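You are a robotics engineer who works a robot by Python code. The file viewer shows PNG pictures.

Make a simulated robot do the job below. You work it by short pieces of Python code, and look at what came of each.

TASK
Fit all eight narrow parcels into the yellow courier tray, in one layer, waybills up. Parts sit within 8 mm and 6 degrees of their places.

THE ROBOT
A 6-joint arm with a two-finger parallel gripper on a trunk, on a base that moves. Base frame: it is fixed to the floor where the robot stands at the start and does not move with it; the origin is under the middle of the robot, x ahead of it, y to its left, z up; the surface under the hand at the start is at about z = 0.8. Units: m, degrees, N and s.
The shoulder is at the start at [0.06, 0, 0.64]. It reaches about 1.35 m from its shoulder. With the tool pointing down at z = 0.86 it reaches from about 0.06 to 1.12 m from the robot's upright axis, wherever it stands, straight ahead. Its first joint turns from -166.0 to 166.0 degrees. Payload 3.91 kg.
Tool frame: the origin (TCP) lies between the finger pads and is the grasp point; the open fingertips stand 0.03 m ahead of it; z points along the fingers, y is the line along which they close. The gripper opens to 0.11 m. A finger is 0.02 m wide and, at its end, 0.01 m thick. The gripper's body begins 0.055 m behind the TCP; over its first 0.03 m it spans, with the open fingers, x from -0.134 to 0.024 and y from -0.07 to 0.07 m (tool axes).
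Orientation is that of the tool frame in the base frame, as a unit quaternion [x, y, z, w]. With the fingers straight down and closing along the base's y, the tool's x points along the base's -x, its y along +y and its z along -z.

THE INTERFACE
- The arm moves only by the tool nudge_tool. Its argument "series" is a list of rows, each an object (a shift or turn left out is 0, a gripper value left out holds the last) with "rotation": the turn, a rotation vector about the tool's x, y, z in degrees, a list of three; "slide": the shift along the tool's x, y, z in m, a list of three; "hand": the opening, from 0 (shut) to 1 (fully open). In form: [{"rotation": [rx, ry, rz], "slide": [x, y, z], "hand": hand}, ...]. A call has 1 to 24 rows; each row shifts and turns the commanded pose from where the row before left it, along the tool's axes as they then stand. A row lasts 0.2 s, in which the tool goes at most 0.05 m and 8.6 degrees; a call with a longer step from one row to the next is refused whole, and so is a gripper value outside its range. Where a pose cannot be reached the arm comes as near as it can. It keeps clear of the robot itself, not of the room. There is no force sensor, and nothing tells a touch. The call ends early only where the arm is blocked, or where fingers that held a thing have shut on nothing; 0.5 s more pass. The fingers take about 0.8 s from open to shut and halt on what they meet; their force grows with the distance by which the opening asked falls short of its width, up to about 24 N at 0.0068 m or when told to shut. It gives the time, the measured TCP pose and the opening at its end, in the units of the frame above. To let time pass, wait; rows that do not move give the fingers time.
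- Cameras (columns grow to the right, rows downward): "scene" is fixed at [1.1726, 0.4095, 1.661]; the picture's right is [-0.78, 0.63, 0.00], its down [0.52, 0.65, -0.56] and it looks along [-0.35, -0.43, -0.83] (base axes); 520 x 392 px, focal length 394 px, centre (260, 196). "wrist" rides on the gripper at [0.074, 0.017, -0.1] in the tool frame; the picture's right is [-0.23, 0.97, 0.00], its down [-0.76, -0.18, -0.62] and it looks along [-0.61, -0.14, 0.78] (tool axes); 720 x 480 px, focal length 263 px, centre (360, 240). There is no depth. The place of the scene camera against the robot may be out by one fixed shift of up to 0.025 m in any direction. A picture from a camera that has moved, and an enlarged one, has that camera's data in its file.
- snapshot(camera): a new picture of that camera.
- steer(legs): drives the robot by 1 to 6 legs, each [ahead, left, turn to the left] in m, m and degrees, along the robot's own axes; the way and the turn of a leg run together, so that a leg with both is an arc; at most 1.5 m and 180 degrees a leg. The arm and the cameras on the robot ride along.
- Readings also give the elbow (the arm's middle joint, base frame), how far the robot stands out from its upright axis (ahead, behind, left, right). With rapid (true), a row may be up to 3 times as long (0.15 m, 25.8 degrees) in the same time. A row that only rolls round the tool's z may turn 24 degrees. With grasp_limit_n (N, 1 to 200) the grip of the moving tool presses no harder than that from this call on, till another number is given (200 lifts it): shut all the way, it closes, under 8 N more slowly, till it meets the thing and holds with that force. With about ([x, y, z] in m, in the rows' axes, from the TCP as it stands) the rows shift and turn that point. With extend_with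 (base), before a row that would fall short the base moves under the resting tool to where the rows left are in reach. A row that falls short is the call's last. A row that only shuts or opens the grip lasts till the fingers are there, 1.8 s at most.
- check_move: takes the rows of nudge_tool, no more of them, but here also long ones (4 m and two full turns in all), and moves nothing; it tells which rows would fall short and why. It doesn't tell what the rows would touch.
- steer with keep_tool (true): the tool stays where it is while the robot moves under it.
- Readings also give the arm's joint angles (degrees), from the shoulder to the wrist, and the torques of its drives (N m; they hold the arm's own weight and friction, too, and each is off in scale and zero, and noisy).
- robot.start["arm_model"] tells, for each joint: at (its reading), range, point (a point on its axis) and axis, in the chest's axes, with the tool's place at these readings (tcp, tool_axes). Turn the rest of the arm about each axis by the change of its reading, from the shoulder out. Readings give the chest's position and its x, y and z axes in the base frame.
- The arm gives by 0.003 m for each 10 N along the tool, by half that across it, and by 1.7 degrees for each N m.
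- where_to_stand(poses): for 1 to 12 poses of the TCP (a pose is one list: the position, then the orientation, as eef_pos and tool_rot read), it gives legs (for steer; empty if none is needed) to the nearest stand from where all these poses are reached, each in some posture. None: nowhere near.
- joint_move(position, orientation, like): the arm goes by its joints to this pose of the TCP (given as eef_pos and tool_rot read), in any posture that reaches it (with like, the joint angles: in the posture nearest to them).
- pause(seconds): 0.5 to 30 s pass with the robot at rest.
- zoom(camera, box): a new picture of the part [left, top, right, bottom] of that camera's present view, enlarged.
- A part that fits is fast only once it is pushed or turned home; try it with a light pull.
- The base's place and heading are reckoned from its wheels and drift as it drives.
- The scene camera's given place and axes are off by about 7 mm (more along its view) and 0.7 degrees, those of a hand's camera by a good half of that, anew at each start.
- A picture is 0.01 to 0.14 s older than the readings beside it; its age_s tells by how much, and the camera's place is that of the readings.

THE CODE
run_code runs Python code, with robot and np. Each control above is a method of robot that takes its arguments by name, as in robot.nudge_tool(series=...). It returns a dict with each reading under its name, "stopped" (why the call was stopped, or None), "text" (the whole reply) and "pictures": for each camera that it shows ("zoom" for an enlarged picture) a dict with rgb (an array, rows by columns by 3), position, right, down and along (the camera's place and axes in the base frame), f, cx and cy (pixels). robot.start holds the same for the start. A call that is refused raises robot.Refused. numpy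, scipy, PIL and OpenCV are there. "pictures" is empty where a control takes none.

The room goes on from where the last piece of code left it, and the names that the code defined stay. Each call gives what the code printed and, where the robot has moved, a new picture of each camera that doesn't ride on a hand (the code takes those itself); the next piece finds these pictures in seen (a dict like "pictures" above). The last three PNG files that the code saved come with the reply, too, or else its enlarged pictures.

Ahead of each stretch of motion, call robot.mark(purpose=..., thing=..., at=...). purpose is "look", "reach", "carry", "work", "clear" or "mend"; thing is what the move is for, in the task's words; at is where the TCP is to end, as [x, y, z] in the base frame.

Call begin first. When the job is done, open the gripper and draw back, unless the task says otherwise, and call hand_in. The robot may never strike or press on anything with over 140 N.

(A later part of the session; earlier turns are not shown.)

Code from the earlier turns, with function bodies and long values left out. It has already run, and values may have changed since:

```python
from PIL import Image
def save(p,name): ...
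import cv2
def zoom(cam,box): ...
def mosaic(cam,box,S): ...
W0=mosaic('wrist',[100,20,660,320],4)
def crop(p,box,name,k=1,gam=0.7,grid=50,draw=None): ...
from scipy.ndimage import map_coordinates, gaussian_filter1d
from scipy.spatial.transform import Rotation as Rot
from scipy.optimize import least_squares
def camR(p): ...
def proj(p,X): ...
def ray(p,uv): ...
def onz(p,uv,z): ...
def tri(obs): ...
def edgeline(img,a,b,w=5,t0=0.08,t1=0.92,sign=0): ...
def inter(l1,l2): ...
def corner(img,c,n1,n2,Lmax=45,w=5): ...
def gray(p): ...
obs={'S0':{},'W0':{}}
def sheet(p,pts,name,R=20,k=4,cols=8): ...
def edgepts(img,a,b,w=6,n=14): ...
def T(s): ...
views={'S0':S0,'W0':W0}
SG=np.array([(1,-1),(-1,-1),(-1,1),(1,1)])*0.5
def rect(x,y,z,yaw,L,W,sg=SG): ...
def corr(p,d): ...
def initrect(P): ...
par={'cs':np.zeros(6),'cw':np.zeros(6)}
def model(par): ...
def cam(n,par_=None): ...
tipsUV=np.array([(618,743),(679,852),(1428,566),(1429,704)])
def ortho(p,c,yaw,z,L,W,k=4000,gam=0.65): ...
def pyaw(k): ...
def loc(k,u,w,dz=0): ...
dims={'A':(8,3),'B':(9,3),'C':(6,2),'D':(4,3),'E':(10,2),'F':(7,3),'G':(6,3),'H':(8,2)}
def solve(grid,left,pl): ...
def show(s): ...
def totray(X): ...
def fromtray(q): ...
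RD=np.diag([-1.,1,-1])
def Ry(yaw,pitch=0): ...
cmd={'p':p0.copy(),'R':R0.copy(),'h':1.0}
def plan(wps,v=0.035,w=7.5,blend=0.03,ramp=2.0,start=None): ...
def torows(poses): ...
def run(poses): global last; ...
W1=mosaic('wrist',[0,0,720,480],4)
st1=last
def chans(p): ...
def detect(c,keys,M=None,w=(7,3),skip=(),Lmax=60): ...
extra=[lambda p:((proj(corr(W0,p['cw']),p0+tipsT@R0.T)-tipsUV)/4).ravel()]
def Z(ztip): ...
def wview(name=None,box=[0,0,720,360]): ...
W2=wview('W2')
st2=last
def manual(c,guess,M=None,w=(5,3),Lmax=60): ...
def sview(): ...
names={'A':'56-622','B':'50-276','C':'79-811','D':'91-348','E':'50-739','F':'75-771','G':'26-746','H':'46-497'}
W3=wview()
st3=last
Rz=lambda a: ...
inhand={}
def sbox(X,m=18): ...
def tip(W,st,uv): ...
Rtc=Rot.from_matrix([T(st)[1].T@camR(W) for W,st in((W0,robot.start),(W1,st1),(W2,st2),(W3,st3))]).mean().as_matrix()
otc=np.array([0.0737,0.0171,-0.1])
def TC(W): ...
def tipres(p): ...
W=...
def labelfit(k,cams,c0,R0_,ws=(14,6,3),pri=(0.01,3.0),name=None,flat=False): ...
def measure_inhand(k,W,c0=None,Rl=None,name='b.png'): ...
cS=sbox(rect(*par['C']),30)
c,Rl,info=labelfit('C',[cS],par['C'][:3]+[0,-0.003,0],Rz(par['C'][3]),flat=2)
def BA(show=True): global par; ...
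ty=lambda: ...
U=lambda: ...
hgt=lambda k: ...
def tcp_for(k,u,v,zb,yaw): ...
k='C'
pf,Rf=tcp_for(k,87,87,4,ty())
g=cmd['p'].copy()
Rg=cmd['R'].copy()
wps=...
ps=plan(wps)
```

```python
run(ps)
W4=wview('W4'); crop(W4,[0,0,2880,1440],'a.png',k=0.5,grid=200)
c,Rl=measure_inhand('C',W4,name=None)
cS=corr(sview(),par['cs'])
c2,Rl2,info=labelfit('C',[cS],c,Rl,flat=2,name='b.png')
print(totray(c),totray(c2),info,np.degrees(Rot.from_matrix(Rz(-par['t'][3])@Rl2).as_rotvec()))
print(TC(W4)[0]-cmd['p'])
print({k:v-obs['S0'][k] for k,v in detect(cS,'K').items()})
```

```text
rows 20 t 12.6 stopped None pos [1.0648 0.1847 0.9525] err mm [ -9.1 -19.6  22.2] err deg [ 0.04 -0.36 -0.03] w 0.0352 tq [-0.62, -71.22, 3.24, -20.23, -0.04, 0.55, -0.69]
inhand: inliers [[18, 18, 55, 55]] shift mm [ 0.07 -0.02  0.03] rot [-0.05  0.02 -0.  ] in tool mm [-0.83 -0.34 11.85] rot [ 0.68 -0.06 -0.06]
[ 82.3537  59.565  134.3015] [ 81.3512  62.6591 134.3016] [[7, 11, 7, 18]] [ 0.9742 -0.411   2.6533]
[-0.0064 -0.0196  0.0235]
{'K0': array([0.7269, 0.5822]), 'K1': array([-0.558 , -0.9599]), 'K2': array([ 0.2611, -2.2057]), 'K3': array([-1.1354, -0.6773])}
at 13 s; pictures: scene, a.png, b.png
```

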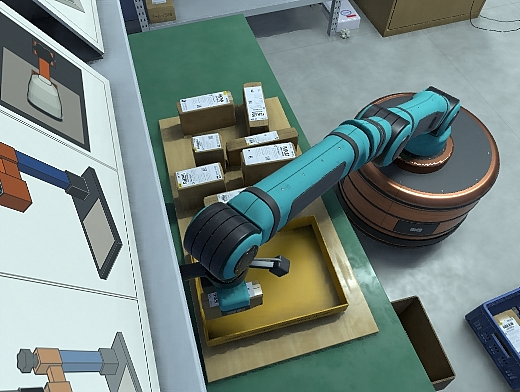

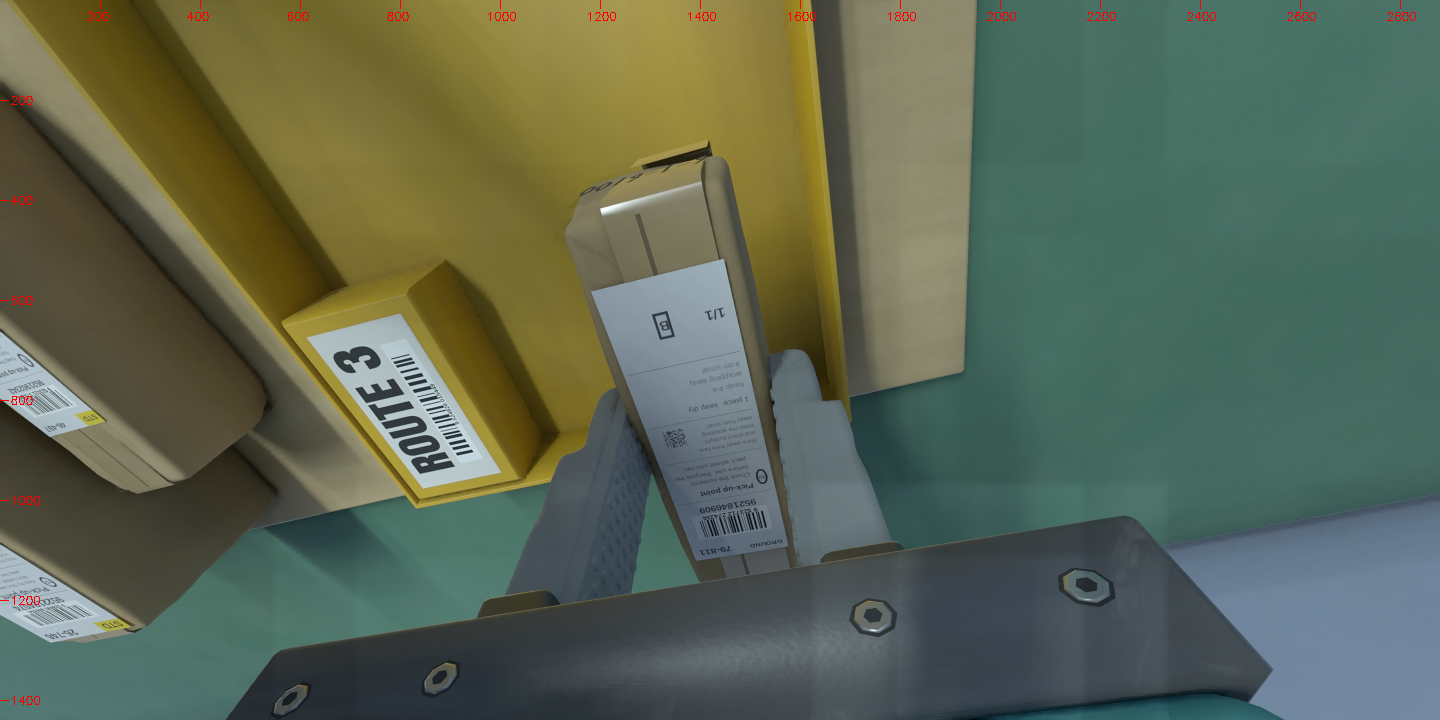

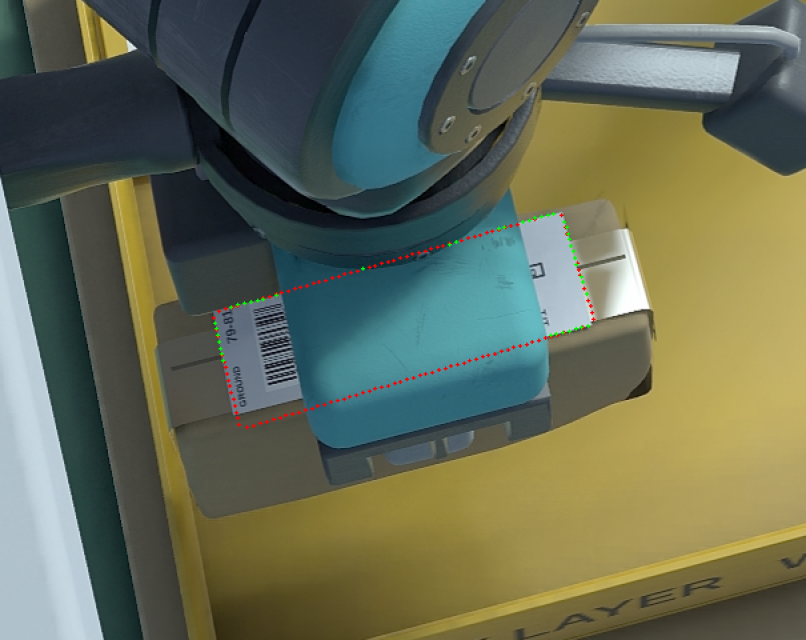

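```python
print(last['text']); print([k for k in last])
print([np.round(p[0],4) for p in ps[-4:]])
pcur,Rcur=TC(W4)
sv=dict(cmd); cmd.update(p=pcur,R=Rcur)
print(robot.check_move(series=torows(plan([(pf,Rf,0)])))['text'])
cmd.update(sv)
q=lambda p,R:list(map(float,p))+Rot.from_matrix(R).as_quat().tolist()
print(robot.where_to_stand(poses=[q(pf,Rf),q(pf+[0,0,0.08],Rf),q(fromtray([115,10,160]),Ry(-114))])['text'])
```

```text
time_s: 12.6
eef_pos: [1.0648, 0.1847, 0.9525]
tool_rot: [0.21, 0.978, 0.001, 0.003]
width: 0.0352
joint angles: [-10.4, 54.3, 0.0, 17.1, -0.1, 107.7, 34.6]
joint torques: [-0.62, -71.22, 3.24, -20.23, -0.04, 0.55, -0.69]
elbow: [0.5601, 0.0926, 0.9486]
out of reach, approached as far as the arm can: row 18 (row 18: joint 3, 5 at its end (1 is at the shoulder); short by 0.009 m and 1.0 degrees)
joints allow a turn about the tool's z of: [90.0, -160.0]
robot x, y, heading: [0.0009, 0.0002, -0.0]
stands out: [1.201, 0.304, 0.305, 0.305]
chest position: [0.0646, 0.0014, 0.6398]
chest axes: [[1.0, 0.0001, -0.0066], [-0.0001, 1.0, -0.001], [0.0066, 0.001, 1.0]]
['stopped', 'text', 'time_s', 'eef_pos', 'tool_rot', 'width', 'joint angles', 'joint torques', 'elbow', 'out of reach, approached as far as the arm can', "joints allow a turn about the tool's z of", 'robot x, y, heading', 'stands out', 'chest position', 'chest axes', 'pictures']
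[array([1.0583, 0.1691, 0.9634]), array([1.0674, 0.19  , 0.9485]), array([1.0722, 0.2007, 0.9349]), array([1.0739, 0.2043, 0.9303])]
every row is in reach
legs: [[0.3, 0.075, 0.0]]
at 13 s; pictures: scene
```

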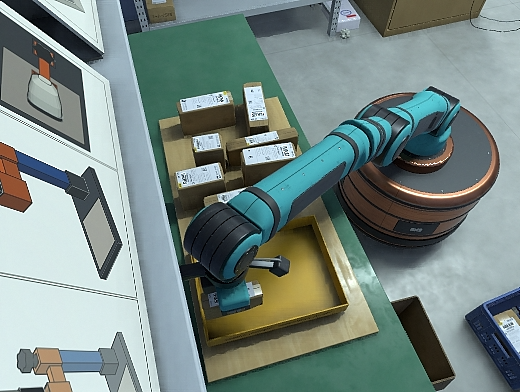

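```python
obs['W4']=detect(cam('W4'),'KGH',w=(10,5,3))
BA(False); print(par['t'],par['cw'],par['v_W4'])
robot.mark(purpose='carry',thing='narrow parcel '+names['C'],at=pf.tolist())
last=robot.steer(legs=[[0.15,0,0]],keep_tool=True); print(last['text'])
W5=wview(); crop(W5,[0,0,2880,1440],'a.png',k=0.5,grid=200)
print(TC(W5)[0],TC(W4)[0])
o=detect(corr(W5,par['cw']),'KGH',w=(14,7,3)); sheet(W5,o,'b.png')
M=model(par); print({k:o[k]-proj(corr(W5,par['cw']),M[k]) for k in o})
```

```text
outliers W4 {'K0': [-13.3, 2.4]}
[ 0.9696  0.1625  0.8501 -0.4255  0.2957  0.2192  0.8078] [ 0.0038 -0.      0.0038  0.0021 -0.0048  0.0067] [ 0.0003 -0.0004 -0.0003 -0.001   0.0032 -0.0032]
time_s: 16.2
eef_pos: [1.0642, 0.1846, 0.9533]
tool_rot: [0.21, 0.978, 0.001, 0.003]
width: 0.0352
joint angles: [-12.2, 27.7, 0.0, 65.0, -0.1, 86.5, 36.4]
joint torques: [-1.01, -54.78, 2.91, -22.39, 0.13, 0.75, -0.61]
elbow: [0.519, 0.0658, 1.1428]
robot x, y, heading: [0.1516, -0.0033, -0.0]
stands out: [1.05, 0.304, 0.305, 0.305]
chest position: [0.2142, 0.0014, 0.6403]
chest axes: [[1.0, -0.0003, -0.0055], [0.0003, 1.0, -0.0009], [0.0055, 0.0009, 1.0]]
[1.0661 0.1841 0.9519] [1.0675 0.1847 0.9538]
{'K0': array([-7.4281, -5.7968]), 'K1': array([-6.8642, -6.2986]), 'K2': array([-6.3569, -5.5279]), 'K3': array([-6.9231, -5.3931]), 'G0': array([-13.0574, -10.4764]), 'G3': array([-9.8141, -9.5741]), 'H0': array([-8.8202, -7.7673]), 'H3': array([-8.1169, -7.8408])}
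at 16 s; pictures: scene, a.png, b.png
```

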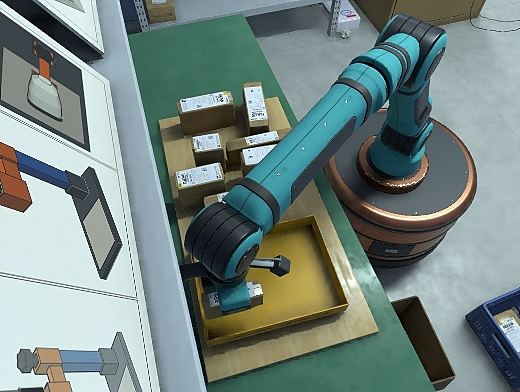

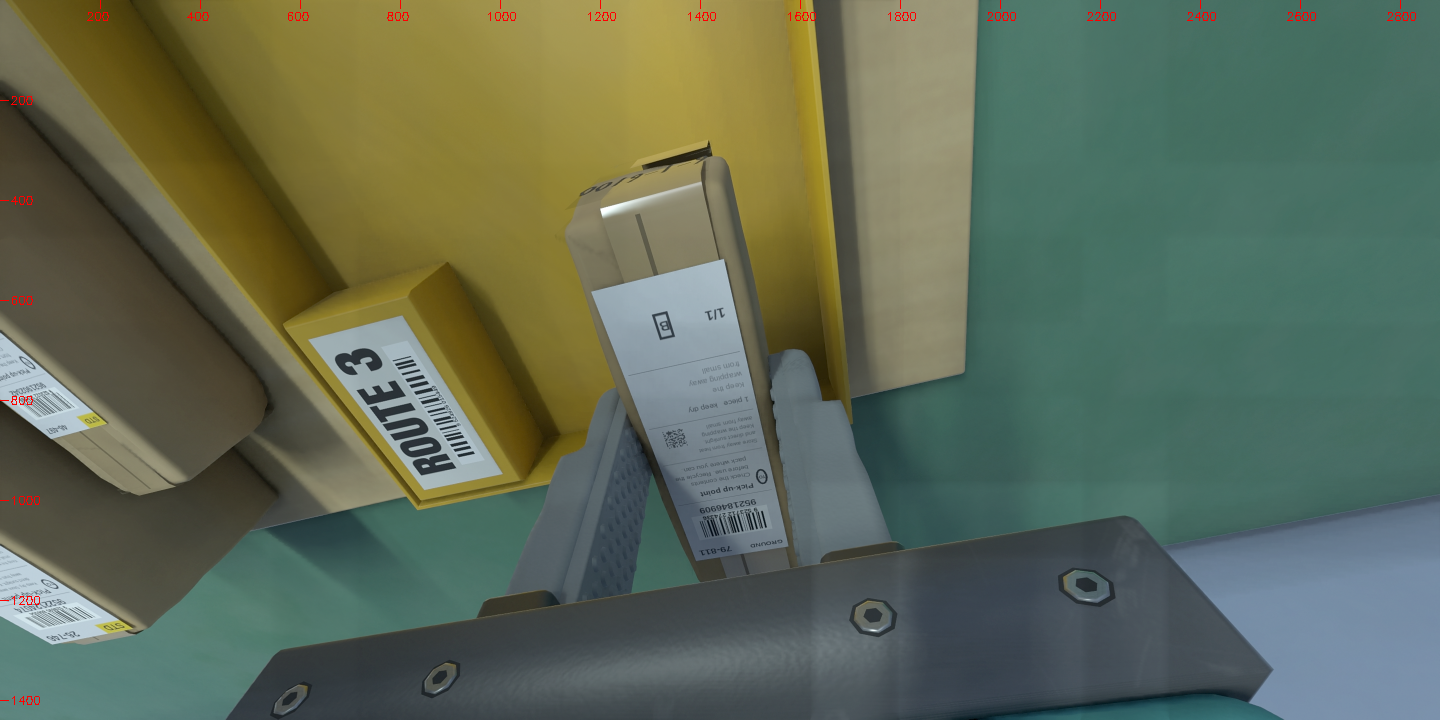

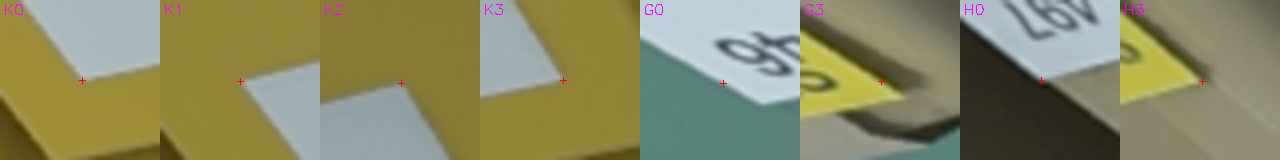

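```python
obs['W4']=manual(cam('W4'),{'K0':(843,977),'K1':(614,675),'K2':(802,628),'K3':(1002,946),'G0':(103,1283),'G3':(265,1262),'H0':(105,874),'H3':(210,839)})
BA(False); print(par['t'],par['cw'],par['v_W4'],U())
cur={k:(par[k][:3].copy(),Rz(par[k][3])) for k in 'ABCDEFGHK'}
def psize(k):
    L,Wd=dims[k][0]*U()-3,dims[k][1]*U()-3
    return np.array([Wd,L,hgt(k)] if k=='B' else [L,Wd,hgt(k)])/1000
def pbox(k,c,R):
    s=psize(k); return (c-R[:,2]*(s[2]/2+0.0008),R,s/2-[0.001,0.001,0])
def toolboxes(p,R,w):
    B=[((0,0,-0.065),(0.0245,0.071,0.0115)),((0,0,-0.09),(0.027,0.075,0.02)),((0,0,-0.19),(0.048,0.055,0.08)),((-0.035,0,-0.09),(0.015,0.025,0.03)),((-0.11,0,-0.1),(0.04,0.04,0.045)),((-0.07,0,-0.135),(0.04,0.018,0.015))]
    B+=[((0,s*(w/2+0.0075),-0.0125),(0.011,0.008,0.043)) for s in(1,-1)]
    return [(p+R@np.array(c),R,np.array(h)) for c,h in B]
def visible(o,P,boxes):
    v=np.ones(len(P),bool)
    for c,R,h in boxes:
        a=(o-c)@R; d=(P-o)@R; d=np.where(np.abs(d)<1e-9,1e-9,d)
        t1=(-h-a)/d; t2=(h-a)/d; lo=np.minimum(t1,t2).max(1); hi=np.maximum(t1,t2).min(1)
        v&=~((lo<hi)&(lo<1)&(hi>0))
    return v
def rectpts(L,Wd,step=0.0015):
    n1=max(12,int(L/step)); n2=max(12,int(Wd/step))
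    a=np.linspace(-.48,.48,n1)*L; b=np.linspace(-.46,.46,n2)*Wd
    Q=np.concatenate([np.c_[a,np.full(n1,s*Wd/2),np.zeros(n1)] for s in(1,-1)]+[np.c_[np.full(n2,s*L/2),b,np.zeros(n2)] for s in(1,-1)])
    N=np.concatenate([np.tile([0,s,0],(n1,1)) for s in(1,-1)]+[np.tile([s,0,0],(n2,1)) for s in(1,-1)]).astype(float)
    return Q,N
def search(c,im,P,N,w,kind):
    Tn=np.cross(N,[0,0,1.]); u=proj(c,P); t=proj(c,P+Tn*1e-4)-u; t/=np.linalg.norm(t,axis=1,keepdims=True); n=np.c_[-t[:,1],t[:,0]]
    n*=np.sign(((proj(c,P+N*1e-4)-u)*n).sum(1))[:,None]
    oo=np.arange(-w-4,w+4.01,0.25); G=u[:,None]+oo[None,:,None]*n[:,None]
    ch=[map_coordinates(im[j],[G[...,1]-.5,G[...,0]-.5],order=1) for j in range(3)]
    if kind=='lab': sig=ch[2]; lab=np.roll(ch[2]>1.0*ch[0],12,axis=1)
    else: sig=ch[0]-ch[2]; lab=np.roll(ch[0]>1.9*ch[2],12,axis=1)&np.roll(ch[0]<1.9*ch[2],-12,axis=1)
    g=-gaussian_filter1d(sig,3,axis=1,order=1)
    kk=(g*lab)[:,16:-16].argmax(1)+16; i=np.arange(len(u))
    den=g[i,kk-1]-2*g[i,kk]+g[i,kk+1]; o=oo[kk]+0.25*np.clip(0.5*(g[i,kk-1]-g[i,kk+1])/np.where(np.abs(den)<1e-9,1,den),-1,1)
    ok=(sig[i,kk-10]>1.12*sig[i,kk+10]+4)&lab[i,kk]&(u>w+4).all(1)&(u<np.array(im[0].shape[::-1])-w-4).all(1)&((P-c['position'])@c['along']>0.01)
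    return ok,(u+o[:,None]*n)[ok],n[ok]
def planes(c): return [np.ascontiguousarray(c['rgb'][...,j]).astype(np.float32) for j in range(3)]
def wcam(W,p,R):
    Rc=R@Rtc; q=dict(W); q.update(position=p+R@otc,right=Rc[:,0],down=Rc[:,1],along=Rc[:,2]); return corr(q,par['cw'])
off={'p':np.zeros(3),'r':np.zeros(3)}
def rob(r,fs): return np.sign(r)*fs*np.sqrt(np.log1p((r/fs)**2))
def localize(W,st,held=None,cS=None,excl=(),ws=(20,10,5,3),name='a.png',sp=0.001,sr=0.2):
    pr,Rr=TC(W); pe,Re=T(st); pr=(pr+pe)/2; Rr=Rot.from_matrix([Rr,Re]).mean().as_matrix()
    pi=pr+off['p']; Ri=Rot.from_rotvec(off['r']).as_matrix()@Rr
    pose=lambda x:(pi+x[:3],Rot.from_rotvec(x[3:]).as_matrix()@Ri)
    imW=planes(W); imS=planes(cS) if cS is not None else None; x=np.zeros(6); t=par['t']
    for w in ws:
        p,R=pose(x); c=wcam(W,p,R)
        bx=[pbox(k,*cur[k]) for k in cur if k not in('K',held)]+toolboxes(p,R,st['width'])
        if held: bx.append(pbox(held,p+R@inhand[held][0],R@inhand[held][1]))
        D=[]
        for k in list(cur)+['t']:
            if k==held or k in excl: continue
            if k=='t':
                Q,N=rectpts(t[4],t[5],0.004); P=t[:3]+Q@Rz(t[3]).T; N=N@Rz(t[3]).T; v=((c['position']-P)*N).sum(1)<-0.003
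            else:
                Q,N=rectpts(*par[k][4:6],0.003); P=cur[k][0]+Q@cur[k][1].T; N=N@cur[k][1].T; v=np.ones(len(P),bool)
            v&=visible(c['position'],P,bx)
            if v.sum()<3: continue
            ok,e,n=search(c,imW,P[v],N[v],w,'rim' if k=='t' else 'lab')
            if ok.sum()>2: D.append((k,P[v][ok],e,n))
        DS=None
        if held and cS is not None:
            Q,N=rectpts(*par[held][4:6],0.001); Qt=inhand[held][0]+Q@inhand[held][1].T; P=p+Qt@R.T; N=N@(R@inhand[held][1]).T
            v=visible(cS['position'],P,bx)
            if v.sum()>3:
                ok,e,n=search(cS,imS,P[v],N[v],max(3,w/2),'lab'); DS=(Qt[v][ok],e,n)
        def raw(x):
            p,R=pose(x); c=wcam(W,p,R)
            r=[((proj(c,P)-e)*n).sum(1) for k,P,e,n in D]
            if DS is not None: r.append(((proj(cS,p+DS[0]@R.T)-DS[1])*DS[2]).sum(1))
            return r
        x=least_squares(lambda x:np.r_[rob(np.concatenate(raw(x)+[[0]]),max(0.8,w/4))*0.7,x[:3]/sp,np.degrees(x[3:])/sr],x,x_scale=[1e-3]*3+[1e-2]*3).x
    p,R=pose(x); c=wcam(W,p,R); rs=raw(x)
    print('loc:',{k:(int((np.abs(r)<1.5).sum()),len(r),round(float(np.median(np.abs(r))),2)) for k,r in zip([d[0] for d in D]+['scene'],rs) if len(r)})
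    print('  true-reading mm',np.round((p-pr)*1000,2),'deg',np.round(np.degrees(Rot.from_matrix(R@Rr.T).as_rotvec()),2),' true-cmd mm',np.round((p-cmd['p'])*1000,2),'deg',np.round(np.degrees(Rot.from_matrix(R@cmd['R'].T).as_rotvec()),2))
    if name:
        im=np.ascontiguousarray((255*(W['rgb']/255.)**0.7).astype(np.uint8))
        for (k,P,e,n),r in zip(D,rs):
            for q_,r_ in zip(proj(c,P),r): cv2.circle(im,(int(q_[0]),int(q_[1])),3,(0,255,0) if abs(r_)<1.5 else (255,0,0),-1)
        Image.fromarray(cv2.resize(im,None,fx=.5,fy=.5,interpolation=cv2.INTER_AREA)).save(name)
    return p,R
def report(k,c,R):
    s=psize(k); top=c+np.c_[SG*s[:2],np.zeros(4)]@R.T; bot=top-R[:,2]*s[2]
    a,b=totray(top),totray(bot); e=Rot.from_matrix(Rz(-par['t'][3])@R).as_euler('xyz',degrees=True)
    print(k,'centre',np.round(totray(c),1),'rpy',np.round(e,2),'top u[%.1f,%.1f] v[%.1f,%.1f]'%(a[:,0].min(),a[:,0].max(),a[:,1].min(),a[:,1].max()),'bot u[%.1f,%.1f] v[%.1f,%.1f] z %.1f'%(b[:,0].min(),b[:,0].max(),b[:,1].min(),b[:,1].max(),b[:,2].min()))
def measure_inhand(k,W,ih=None,name=None,ws=(24,10,5,3)):
    ih=ih or inhand[k]; c=wcam(W,np.zeros(3),RD); im=planes(W); Q,N=rectpts(*par[k][4:6])
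    c0=RD@ih[0]; e0=Rot.from_matrix(RD@ih[1]).as_euler('xyz'); Rn=Rz(np.round(e0[2]/(np.pi/2))*np.pi/2)
    x=np.r_[c0,Rot.from_matrix(RD@ih[1]@Rn.T).as_rotvec()]; X=lambda x,Q:x[:3]+Q@(Rot.from_rotvec(x[3:]).as_matrix()@Rn).T
    for w in ws:
        v=visible(c['position'],X(x,Q),toolboxes(np.zeros(3),RD,0.2)[:2])
        ok,e,n=search(c,im,X(x,Q[v]),N[v]@Rn.T,w,'lab'); Qk=Q[v][ok]
        raw=lambda x:((proj(c,X(x,Qk))-e)*n).sum(1)
        x=least_squares(lambda x:np.r_[rob(raw(x),max(.8,w/4))*0.7,(x[:3]-c0)/[.005,.005,.002],np.degrees(x[3:])/[.1,.7,.5]],x,x_scale=[1e-3]*3+[1e-2]*3).x
    r=raw(x); inhand[k]=(RD@x[:3],RD@Rot.from_rotvec(x[3:]).as_matrix()@Rn)
    print('inhand',k,[int(((np.abs(r)<1.2)&(N[v][ok]@d>0.5)).sum()) for d in([1,0,0],[-1,0,0],[0,1,0],[0,-1,0])],'med',round(float(np.median(np.abs(r))),2),'mm',np.round(inhand[k][0]*1000,2),'was',np.round(ih[0]*1000,2),'rot',np.round(np.degrees(x[3:]),2))
measure_inhand('C',W5)
def tview(): return corr(mosaic('scene',[170,170,370,365],6),par['cs'])
cS=tview()
p,R=localize(W5,last,'C',None,sp=0.003,sr=0.3,name=None); report('C',p+R@inhand['C'][0],R@inhand['C'][1])
p,R=localize(W5,last,'C',cS,sp=0.003,sr=0.3); report('C',p+R@inhand['C'][0],R@inhand['C'][1])
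c5=wcam(W5,p,R)
print('block corner',[totray(tri([(cam('S0'),(592,1226.2)),(c5,(896,526))])[0])],tri([(cam('S0'),(592,1226.2)),(c5,(896,526))])[1])
crop(W5,[540,480,1140,1040],'b.png',k=2)
Image.fromarray(ortho(c5,fromtray([70,90,0]),par['t'][3],par['t'][2],0.2,0.08,k=6000)).save('c.png')
```

```text
outliers W4 {'G3': [-5.2, -11.6]}
[ 0.9687  0.1628  0.8504 -0.4236  0.2956  0.2191  0.8081] [ 0.0038  0.0001  0.0035  0.0026 -0.0046  0.0064] [ 0.0003 -0.0003 -0.     -0.0001  0.0006 -0.0003] 19.10701274930098
inhand C [18, 18, 55, 55] med 0.09 mm [-0.84 -0.34 11.92] was [-0.83 -0.34 11.85] rot [ 0.03 -0.18 -0.11]
loc: {'G': (33, 33, 0.21), 'H': (24, 24, 0.39), 'K': (80, 80, 0.13), 't': (100, 100, 0.1)}
  true-reading mm [1.27 0.78 0.44] deg [ 0.02 -0.18  0.15]  true-cmd mm [ -7.45 -19.22  22.77] deg [ 0.08 -0.56  0.11]
C centre [ 80.9  60.2 133. ] rpy [ 0.33 -0.66  0.06] top u[25.0,136.7] v[42.5,77.9] bot u[25.7,137.4] v[42.9,78.2] z 71.7
loc: {'G': (33, 33, 0.2), 'H': (24, 24, 0.39), 'K': (80, 80, 0.13), 't': (100, 100, 0.1), 'scene': (16, 16, 0.08)}
  true-reading mm [1.26 0.78 0.45] deg [ 0.02 -0.18  0.15]  true-cmd mm [ -7.46 -19.22  22.77] deg [ 0.08 -0.56  0.11]
C centre [ 80.8  60.2 133. ] rpy [ 0.34 -0.66  0.07] top u[25.0,136.7] v[42.5,77.9] bot u[25.7,137.4] v[42.9,78.2] z 71.7
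block corner [array([ 48.8942, -48.0117,   6.4882])] [np.float64(5.675241655539053e-05), np.float64(5.675241655543083e-05)]
at 16 s; pictures: a.png, b.png, c.png
```

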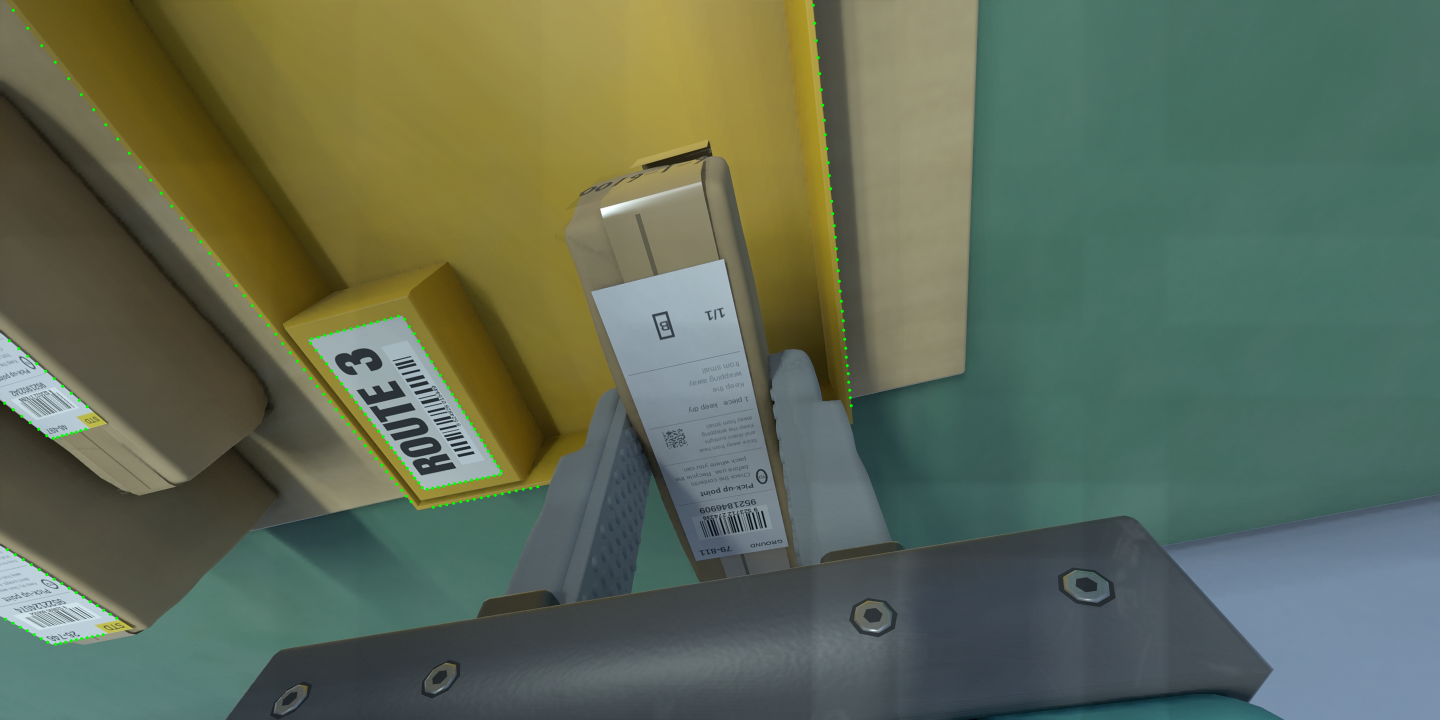

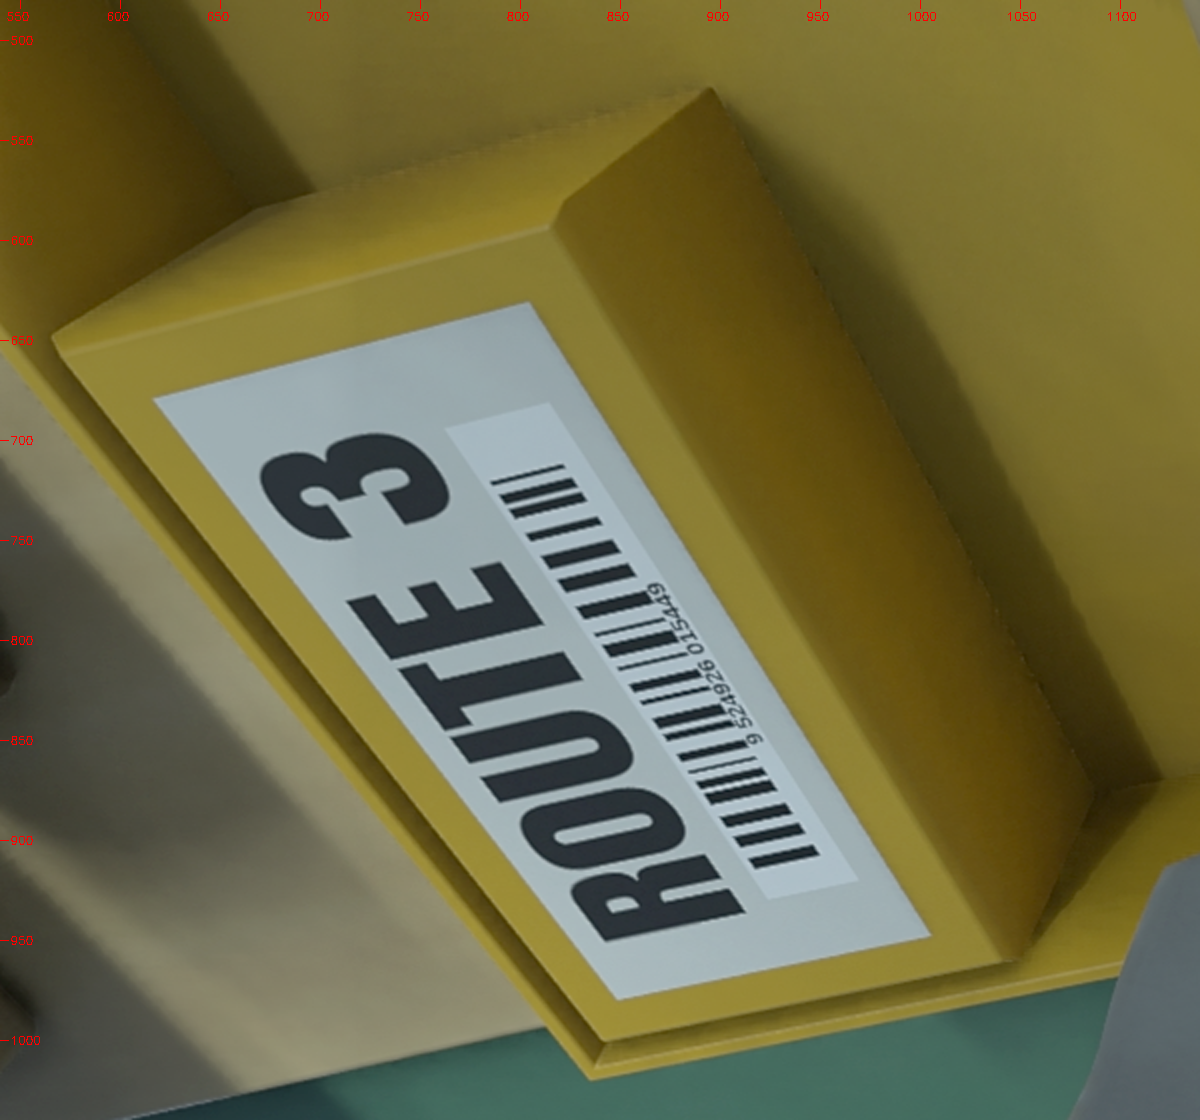

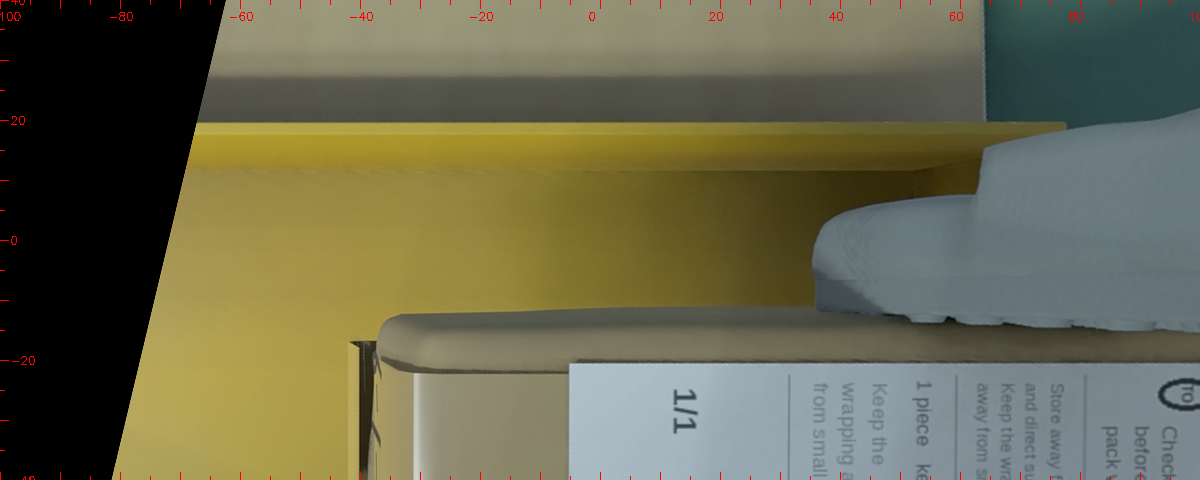

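```python
obs['W4'].pop('G3')
off['p']=np.array([0.001,0.0008,0.0003])
cmd.update(p=p.copy(),R=R.copy())
def pose_for(k,u,v,zb,rot=0):
    """tool pose that puts parcel k upright, label centre at tray (u,v), bottom at zb, label frame yaw rot vs tray"""
    R=Rz(par['t'][3]+np.radians(rot))@inhand[k][1].T
    return fromtray([u,v,zb+hgt(k)])-R@inhand[k][0],R
def run(poses):
    global last
    assert len(poses)<=24,len(poses)
    last=robot.nudge_tool(series=torows(poses))
    cmd.update(p=poses[-1][0].copy(),R=poses[-1][1].copy(),h=poses[-1][2])
    p,R=T(last)
    print('rows',len(poses),'t',last['time_s'],'stopped',last['stopped'],'pos',p,'err mm',np.round((p+off['p']-cmd['p'])*1000,1),'err deg',np.round(np.degrees(Rot.from_matrix(R@cmd['R'].T).as_rotvec()),2),'w',last['width'],'tq',last['joint torques'])
    odd=[k for k in last if k not in robot.start and not k.startswith('joints allow')]
    if odd or last['stopped']: print(last['text']); raise RuntimeError('odd reply')
    return last
def check(k,name='a.png'):
    global W,cS,pt,Rt
    W=wview(); measure_inhand(k,W); cS=tview()
    pt,Rt=localize(W,last,k,cS,name=name); report(k,pt+Rt@inhand[k][0],Rt@inhand[k][1])
k='C'
run(plan([(*pose_for(k,81,80,55),0,0.02),(*pose_for(k,82,82,13),0,0.015)]))
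check(k)
```

```text
rows 7 t 18.6 stopped None pos [1.0742 0.2026 0.8932] err mm [-1.4 -1.1 -0.1] err deg [-0.11  0.07 -0.08] w 0.035 tq [-0.62, -55.46, 3.3, -22.74, 0.14, 0.77, -0.69]
inhand C [18, 18, 55, 55] med 0.09 mm [-0.85 -0.34 11.92] was [-0.84 -0.34 11.92] rot [ 0.03 -0.18 -0.11]
loc: {'K': (80, 80, 0.18), 't': (74, 74, 0.23)}
  true-reading mm [1.59 1.13 0.64] deg [ 0.02 -0.12  0.13]  true-cmd mm [-0.15 -1.22  0.41] deg [-0.11 -0.01  0.09]
C centre [82.4 80.8 74. ] rpy [-0.09 -0.05  0.09] top u[26.5,138.2] v[63.1,98.5] bot u[26.6,138.3] v[63.0,98.4] z 13.3
at 19 s; pictures: scene, a.png
```

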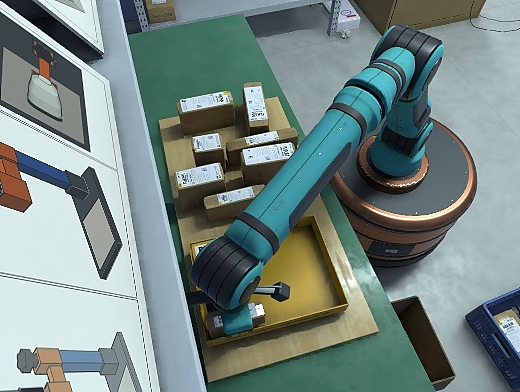

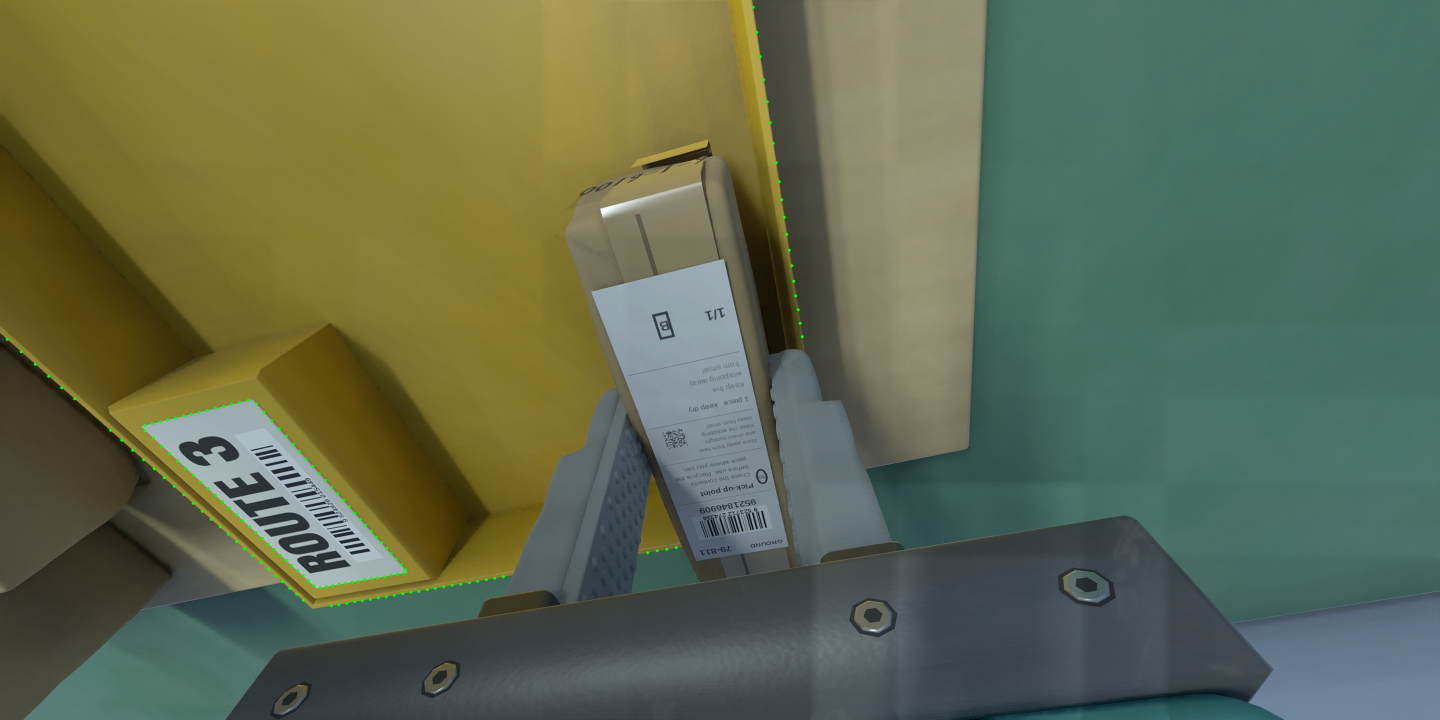

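```python
def rebase(): cmd.update(p=pt.copy(),R=Rt.copy())
off['p']=np.array([0.0014,0.001,0.0005]); off['r']=np.radians([0.02,-0.1,0.1])
rebase()
run(plan([(*pose_for(k,87,87,9),0,0.008),(*pose_for(k,87,87,4.6),0,0.005)],ramp=1.0))
check(k)
```

```text
rows 3 t 19.5 stopped None pos [1.08   0.2061 0.8854] err mm [-1.8  0.1  0.7] err deg [-0.11  0.07 -0.08] w 0.035 tq [-0.49, -56.33, 2.96, -21.81, 0.17, 0.65, -0.67]
inhand C [18, 18, 55, 55] med 0.09 mm [-0.84 -0.34 11.92] was [-0.85 -0.34 11.92] rot [ 0.03 -0.18 -0.11]
loc: {'K': (80, 80, 0.17), 't': (48, 48, 0.17)}
  true-reading mm [2.17 1.37 0.06] deg [-0.01 -0.12  0.15]  true-cmd mm [-0.31  0.39  0.26] deg [-0.11 -0.01  0.13]
C centre [86.6 87.2 65.4] rpy [-0.09 -0.06  0.13] top u[30.7,142.4] v[69.5,104.9] bot u[30.8,142.5] v[69.4,104.8] z 4.8
at 20 s; pictures: scene, a.png
```

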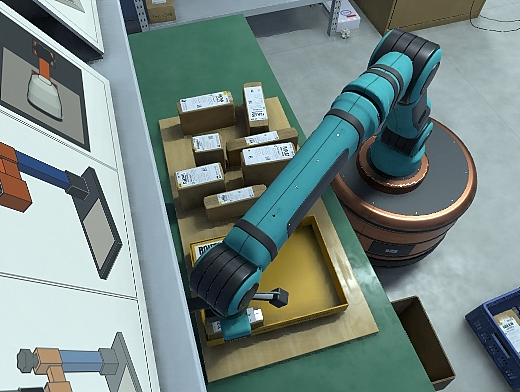

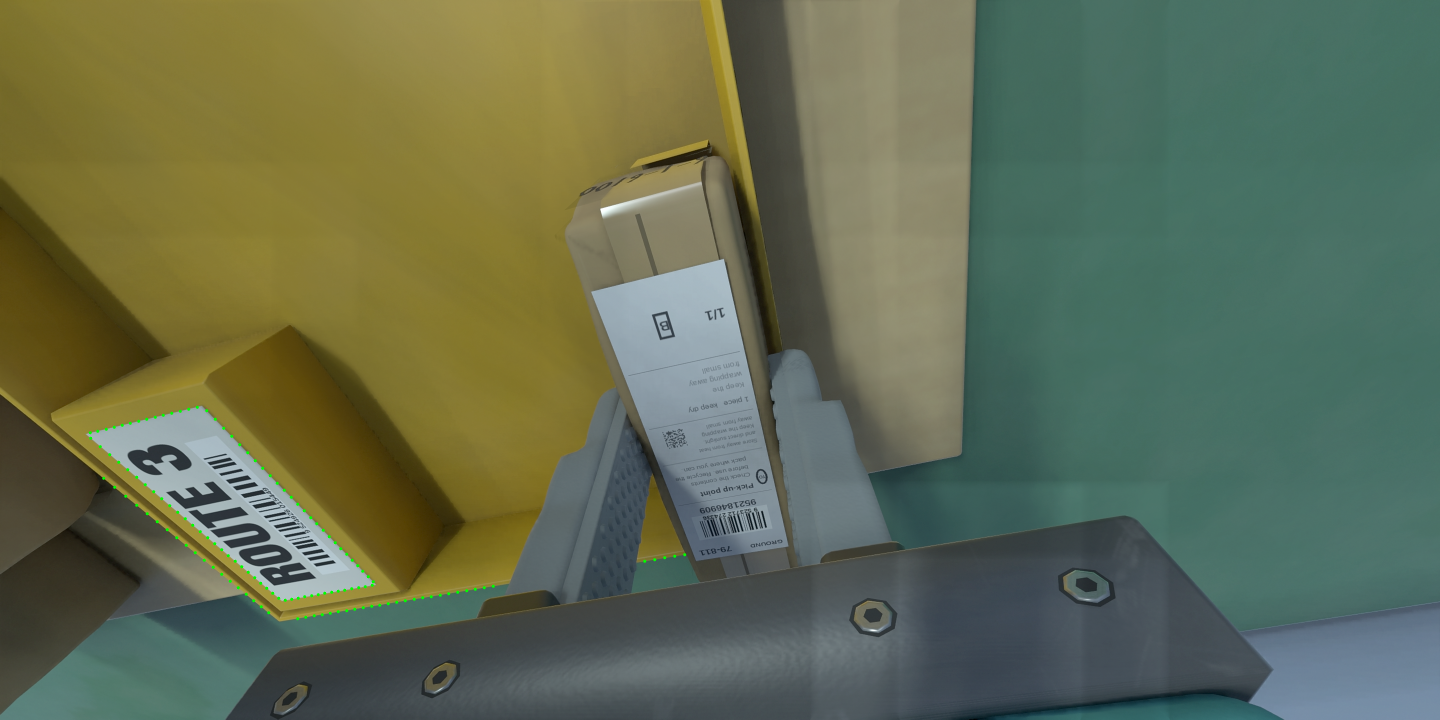

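```python
def placed(k): cur[k]=(pt+Rt@inhand[k][0],Rt@inhand[k][1])
def gyaw(k): return np.degrees(Rot.from_matrix(cur[k][1]).as_euler('xyz')[2])
def gpos(k,ztip,du=0,dv=0):
    c=cur[k][0]+Rz(np.radians(gyaw(k)))@[du/1000,dv/1000,0]; return np.array([c[0],c[1],Z(ztip)])
def track(k,cams,flat=1,ws=(16,8,4,3),tool=None,upd=True):
    c0=cur[k][0].copy(); Rl=Rz(np.radians(gyaw(k))); Q,N=rectpts(*par[k][4:6]); x=np.zeros(6)
    X=lambda x,Q:c0+x[:3]+Q@(Rot.from_rotvec(x[3:]).as_matrix()@Rl).T
    bx=[pbox(j,*cur[j]) for j in cur if j not in('K',k)]+(toolboxes(*tool,last['width']) if tool else [])
    ims=[planes(c) for c in cams]
    for w in ws:
        D=[]
        for c,im in zip(cams,ims):
            v=visible(c['position'],X(x,Q),bx)
            if v.sum()<3: continue
            ok,e,n=search(c,im,X(x,Q[v]),N[v]@Rl.T,w,'lab'); D.append((c,Q[v][ok],e,n,N[v][ok]))
        raw=lambda x:[((proj(c,X(x,q))-e)*n).sum(1) for c,q,e,n,_ in D]
        x=least_squares(lambda x:np.r_[rob(np.concatenate(raw(x)+[[0]]),max(.8,w/4))*0.7,x[:3]/[.005,.005,.001 if flat<2 else 1e-5],np.degrees(x[3:])/([.01,.01,1] if flat else [1,1,1])],x,x_scale=[1e-3]*3+[1e-2]*3).x
    new=(c0+x[:3],Rot.from_rotvec(x[3:]).as_matrix()@Rl)
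    print('track',k,[[int(((np.abs(r)<1.2)&(d[4]@a>0.5)).sum()) for a in([1,0,0],[-1,0,0],[0,1,0],[0,-1,0])] for d,r in zip(D,raw(x))],'moved mm',np.round(x[:3]*1000,2),'deg',np.round(np.degrees(x[3:]),2))
    if upd: cur[k]=new
    if k!='K': report(k,*new)
placed('C'); rebase()
g=cmd['p'].copy(); Rg=cmd['R'].copy()
robot.mark(purpose='clear',thing='narrow parcel '+names['C'],at=(g+[0,0,0.035]).tolist())
cmd['h']=0.5
run([(g,Rg,0.5)]+plan([(g+[0,0,0.035],Rg,0.5,0.02)],ramp=1.0))
k='H'
robot.mark(purpose='reach',thing='narrow parcel '+names[k],at=gpos(k,42,-4).tolist())
run(plan([(fromtray([70,20,150]),Rg,0.5),(gpos(k,125,-4,15),Ry(gyaw(k)),0.5),(gpos(k,105,-4),Ry(gyaw(k)),0.5,0.025)]))
def pregrasp(k,others=''):
    global W,cS,pt,Rt
    W=wview(); cS=corr(sview(),par['cs'])
    pt,Rt=localize(W,last,None,None,excl=others)
    for j in k+others: track(j,[cS,wcam(W,pt,Rt)],tool=(pt,Rt),flat=2 if j==k else 1)
pregrasp('H','C')
t=par['t']; Image.fromarray(ortho(cS,t,t[3],t[2],0.33,0.26,k=3000)).save('b.png')
```

```text
rows 4 t 21.1 stopped None pos [1.0813 0.2071 0.9196] err mm [-0.2  0.7 -0.4] err deg [-0.12  0.1  -0.2 ] w 0.0553 tq [-0.65, -55.56, 3.02, -22.33, 0.02, 0.79, -0.66]
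rows 12 t 24.5 stopped None pos [ 0.9025 -0.0202  0.942 ] err mm [-0.9 -0.6 -0.6] err deg [ 0.07  0.34 -0.5 ] w 0.0553 tq [-0.91, -36.01, 2.95, -21.88, 0.09, 0.55, -0.63]
loc: {'A': (55, 55, 0.15), 'D': (44, 44, 0.19), 'E': (38, 38, 0.15), 'F': (58, 58, 0.31), 'G': (16, 16, 0.51), 'H': (72, 72, 0.09), 'K': (79, 79, 0.11), 't': (6, 6, 0.36)}
  true-reading mm [1.32 1.09 0.81] deg [ 0.03 -0.03  0.08]  true-cmd mm [-0.36 -0.85 -0.95] deg [ 0.1   0.33 -0.42]
track H [[13, 15, 35, 21], [13, 18, 52, 55]] moved mm [ 0.02  0.01 -0.  ] deg [ 0.   -0.    0.01]
H centre [  20.3 -191.6   66.9] rpy [ 0.   -0.    1.13] top u[-55.0,95.5] v[-210.6,-172.5] bot u[-55.0,95.5] v[-210.6,-172.5] z -0.0
track C [[18, 5, 55, 55], [0, 0, 0, 0]] moved mm [ 0.2   0.26 -0.1 ] deg [ 0.   -0.   -0.06]
C centre [86.6 87.5 65.3] rpy [0.   0.   0.07] top u[30.8,142.5] v[69.9,105.2] bot u[30.8,142.5] v[69.9,105.2] z 4.8
at 25 s; pictures: scene, a.png, b.png
```

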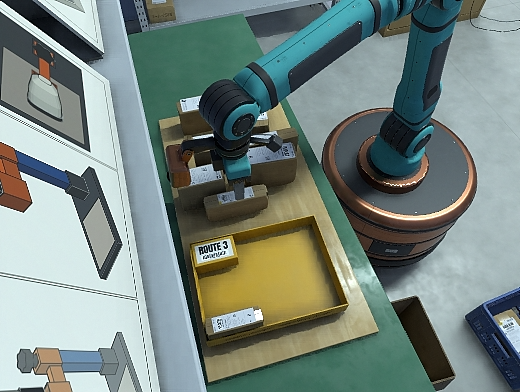

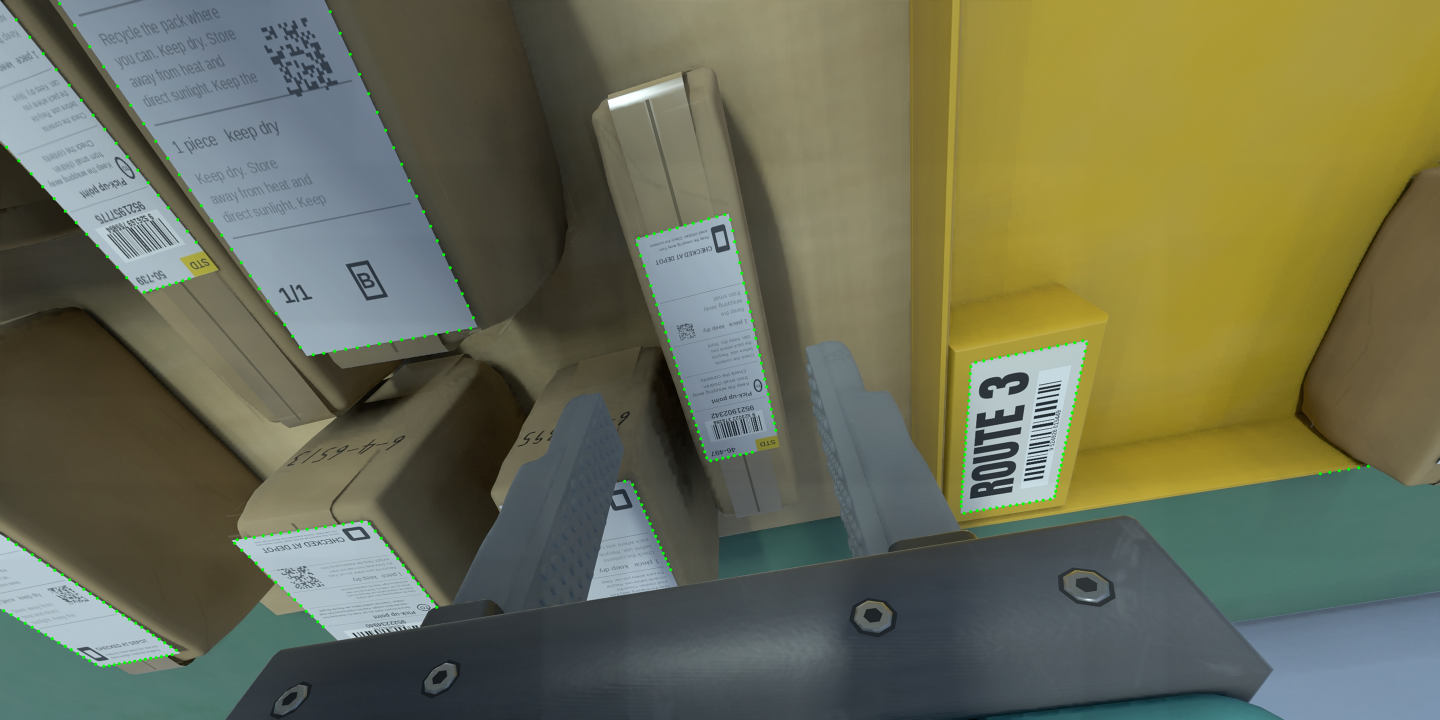

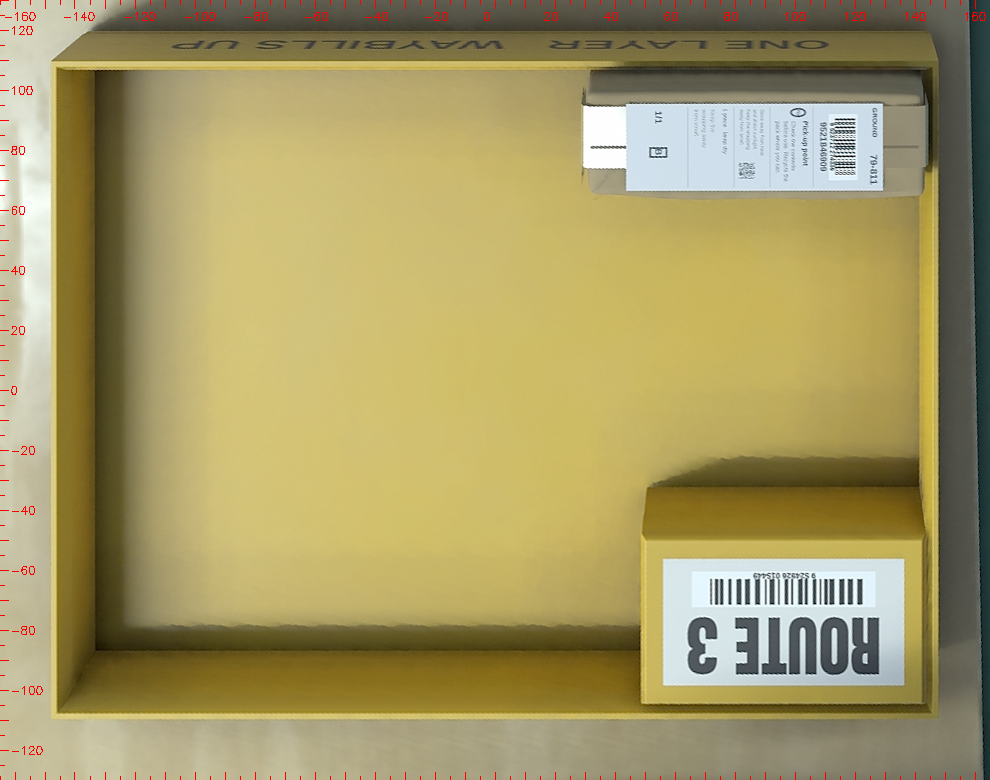

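```python
def rebase(fr=1.0):
    r=Rot.from_matrix(Rt@cmd['R'].T).as_rotvec()*fr
    cmd.update(p=pt.copy(),R=Rot.from_rotvec(r).as_matrix()@cmd['R'])
def grasp(k,ztip,du=0,dyaw=0,dv=0):
    global W,pt,Rt
    g=gpos(k,ztip,du,dv); Rg=Ry(gyaw(k)+dyaw)
    robot.mark(purpose='reach',thing='narrow parcel '+names[k],at=g.tolist())
    run(plan([(g,Rg,cmd['h'],0.02)])+[(g,Rg,0.0)])
    W=wview(); measure_inhand(k,W,(Rg.T@(cur[k][0]-g),Rg.T@cur[k][1]))
    pt,Rt=localize(W,last,k,None,name='b.png'); report(k,pt+Rt@inhand[k][0],Rt@inhand[k][1])
rebase(0.5)
grasp('H',42,-4)
assert 0.032<last['width']<0.039
k='H'; g=cmd['p'].copy(); Rg=cmd['R'].copy()
robot.mark(purpose='carry',thing='narrow parcel '+names[k],at=pose_for(k,-125,-29.5,4.5,-90)[0].tolist())
run(plan([(g+[0,0.003,0.068],Rg,0,0.025),(*pose_for(k,-119,-25,66,-90),0),(*pose_for(k,-120,-25,50,-90),0,0.02)]))
check(k)
```

```text
rows 7 t 26.8 stopped None pos [ 0.9034 -0.0185  0.8794] err mm [ 0.   1.1 -0.2] err deg [ 0.07 -0.25  0.07] w 0.0357 tq [-0.39, -38.27, 2.95, -22.47, 0.18, 0.77, -0.68]
inhand H [0, 18, 48, 48] med 0.05 mm [-5.78 -0.18  4.01] was [-4.    0.    5.07] rot [-0.    0.06 -0.1 ]
loc: {'F': (34, 34, 0.07), 'K': (26, 26, 0.13)}
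  true-reading mm [ 1.1   0.5  -0.21] deg [-0.02  0.    0.05]  true-cmd mm [-0.48  0.91 -0.87] deg [ 0.1  -0.15  0.12]
H centre [  21.3 -191.    67.1] rpy [ 0.15 -0.04  1.14] top u[-54.0,96.5] v[-210.1,-171.9] bot u[-54.0,96.6] v[-210.0,-171.8] z 0.1
rows 18 t 31.5 stopped None pos [0.85   0.1958 0.9283] err mm [-0.2  2.2 -0.3] err deg [ 0.21 -0.06  0.18] w 0.0357 tq [-0.41, -35.6, 3.06, -22.07, -0.04, 1.1, -0.68]
inhand H [0, 18, 48, 48] med 0.05 mm [-5.79 -0.18  4.01] was [-5.78 -0.18  4.01] rot [ 0.    0.06 -0.1 ]
loc: {'K': (60, 60, 0.09), 't': (53, 59, 0.19), 'scene': (56, 58, 0.1)}
  true-reading mm [ 1.59  1.97 -0.27] deg [ 0.04 -0.07  0.06]  true-cmd mm [ 0.14  3.22 -0.13] deg [ 0.3  -0.2   0.24]
H centre [-121.2  -22.   116.8] rpy [  0.06   0.36 -89.75] top u[-139.1,-103.2] v[-97.0,53.0] bot u[-139.0,-103.2] v[-96.6,53.4] z 49.4
at 32 s; pictures: scene, b.png, a.png
```

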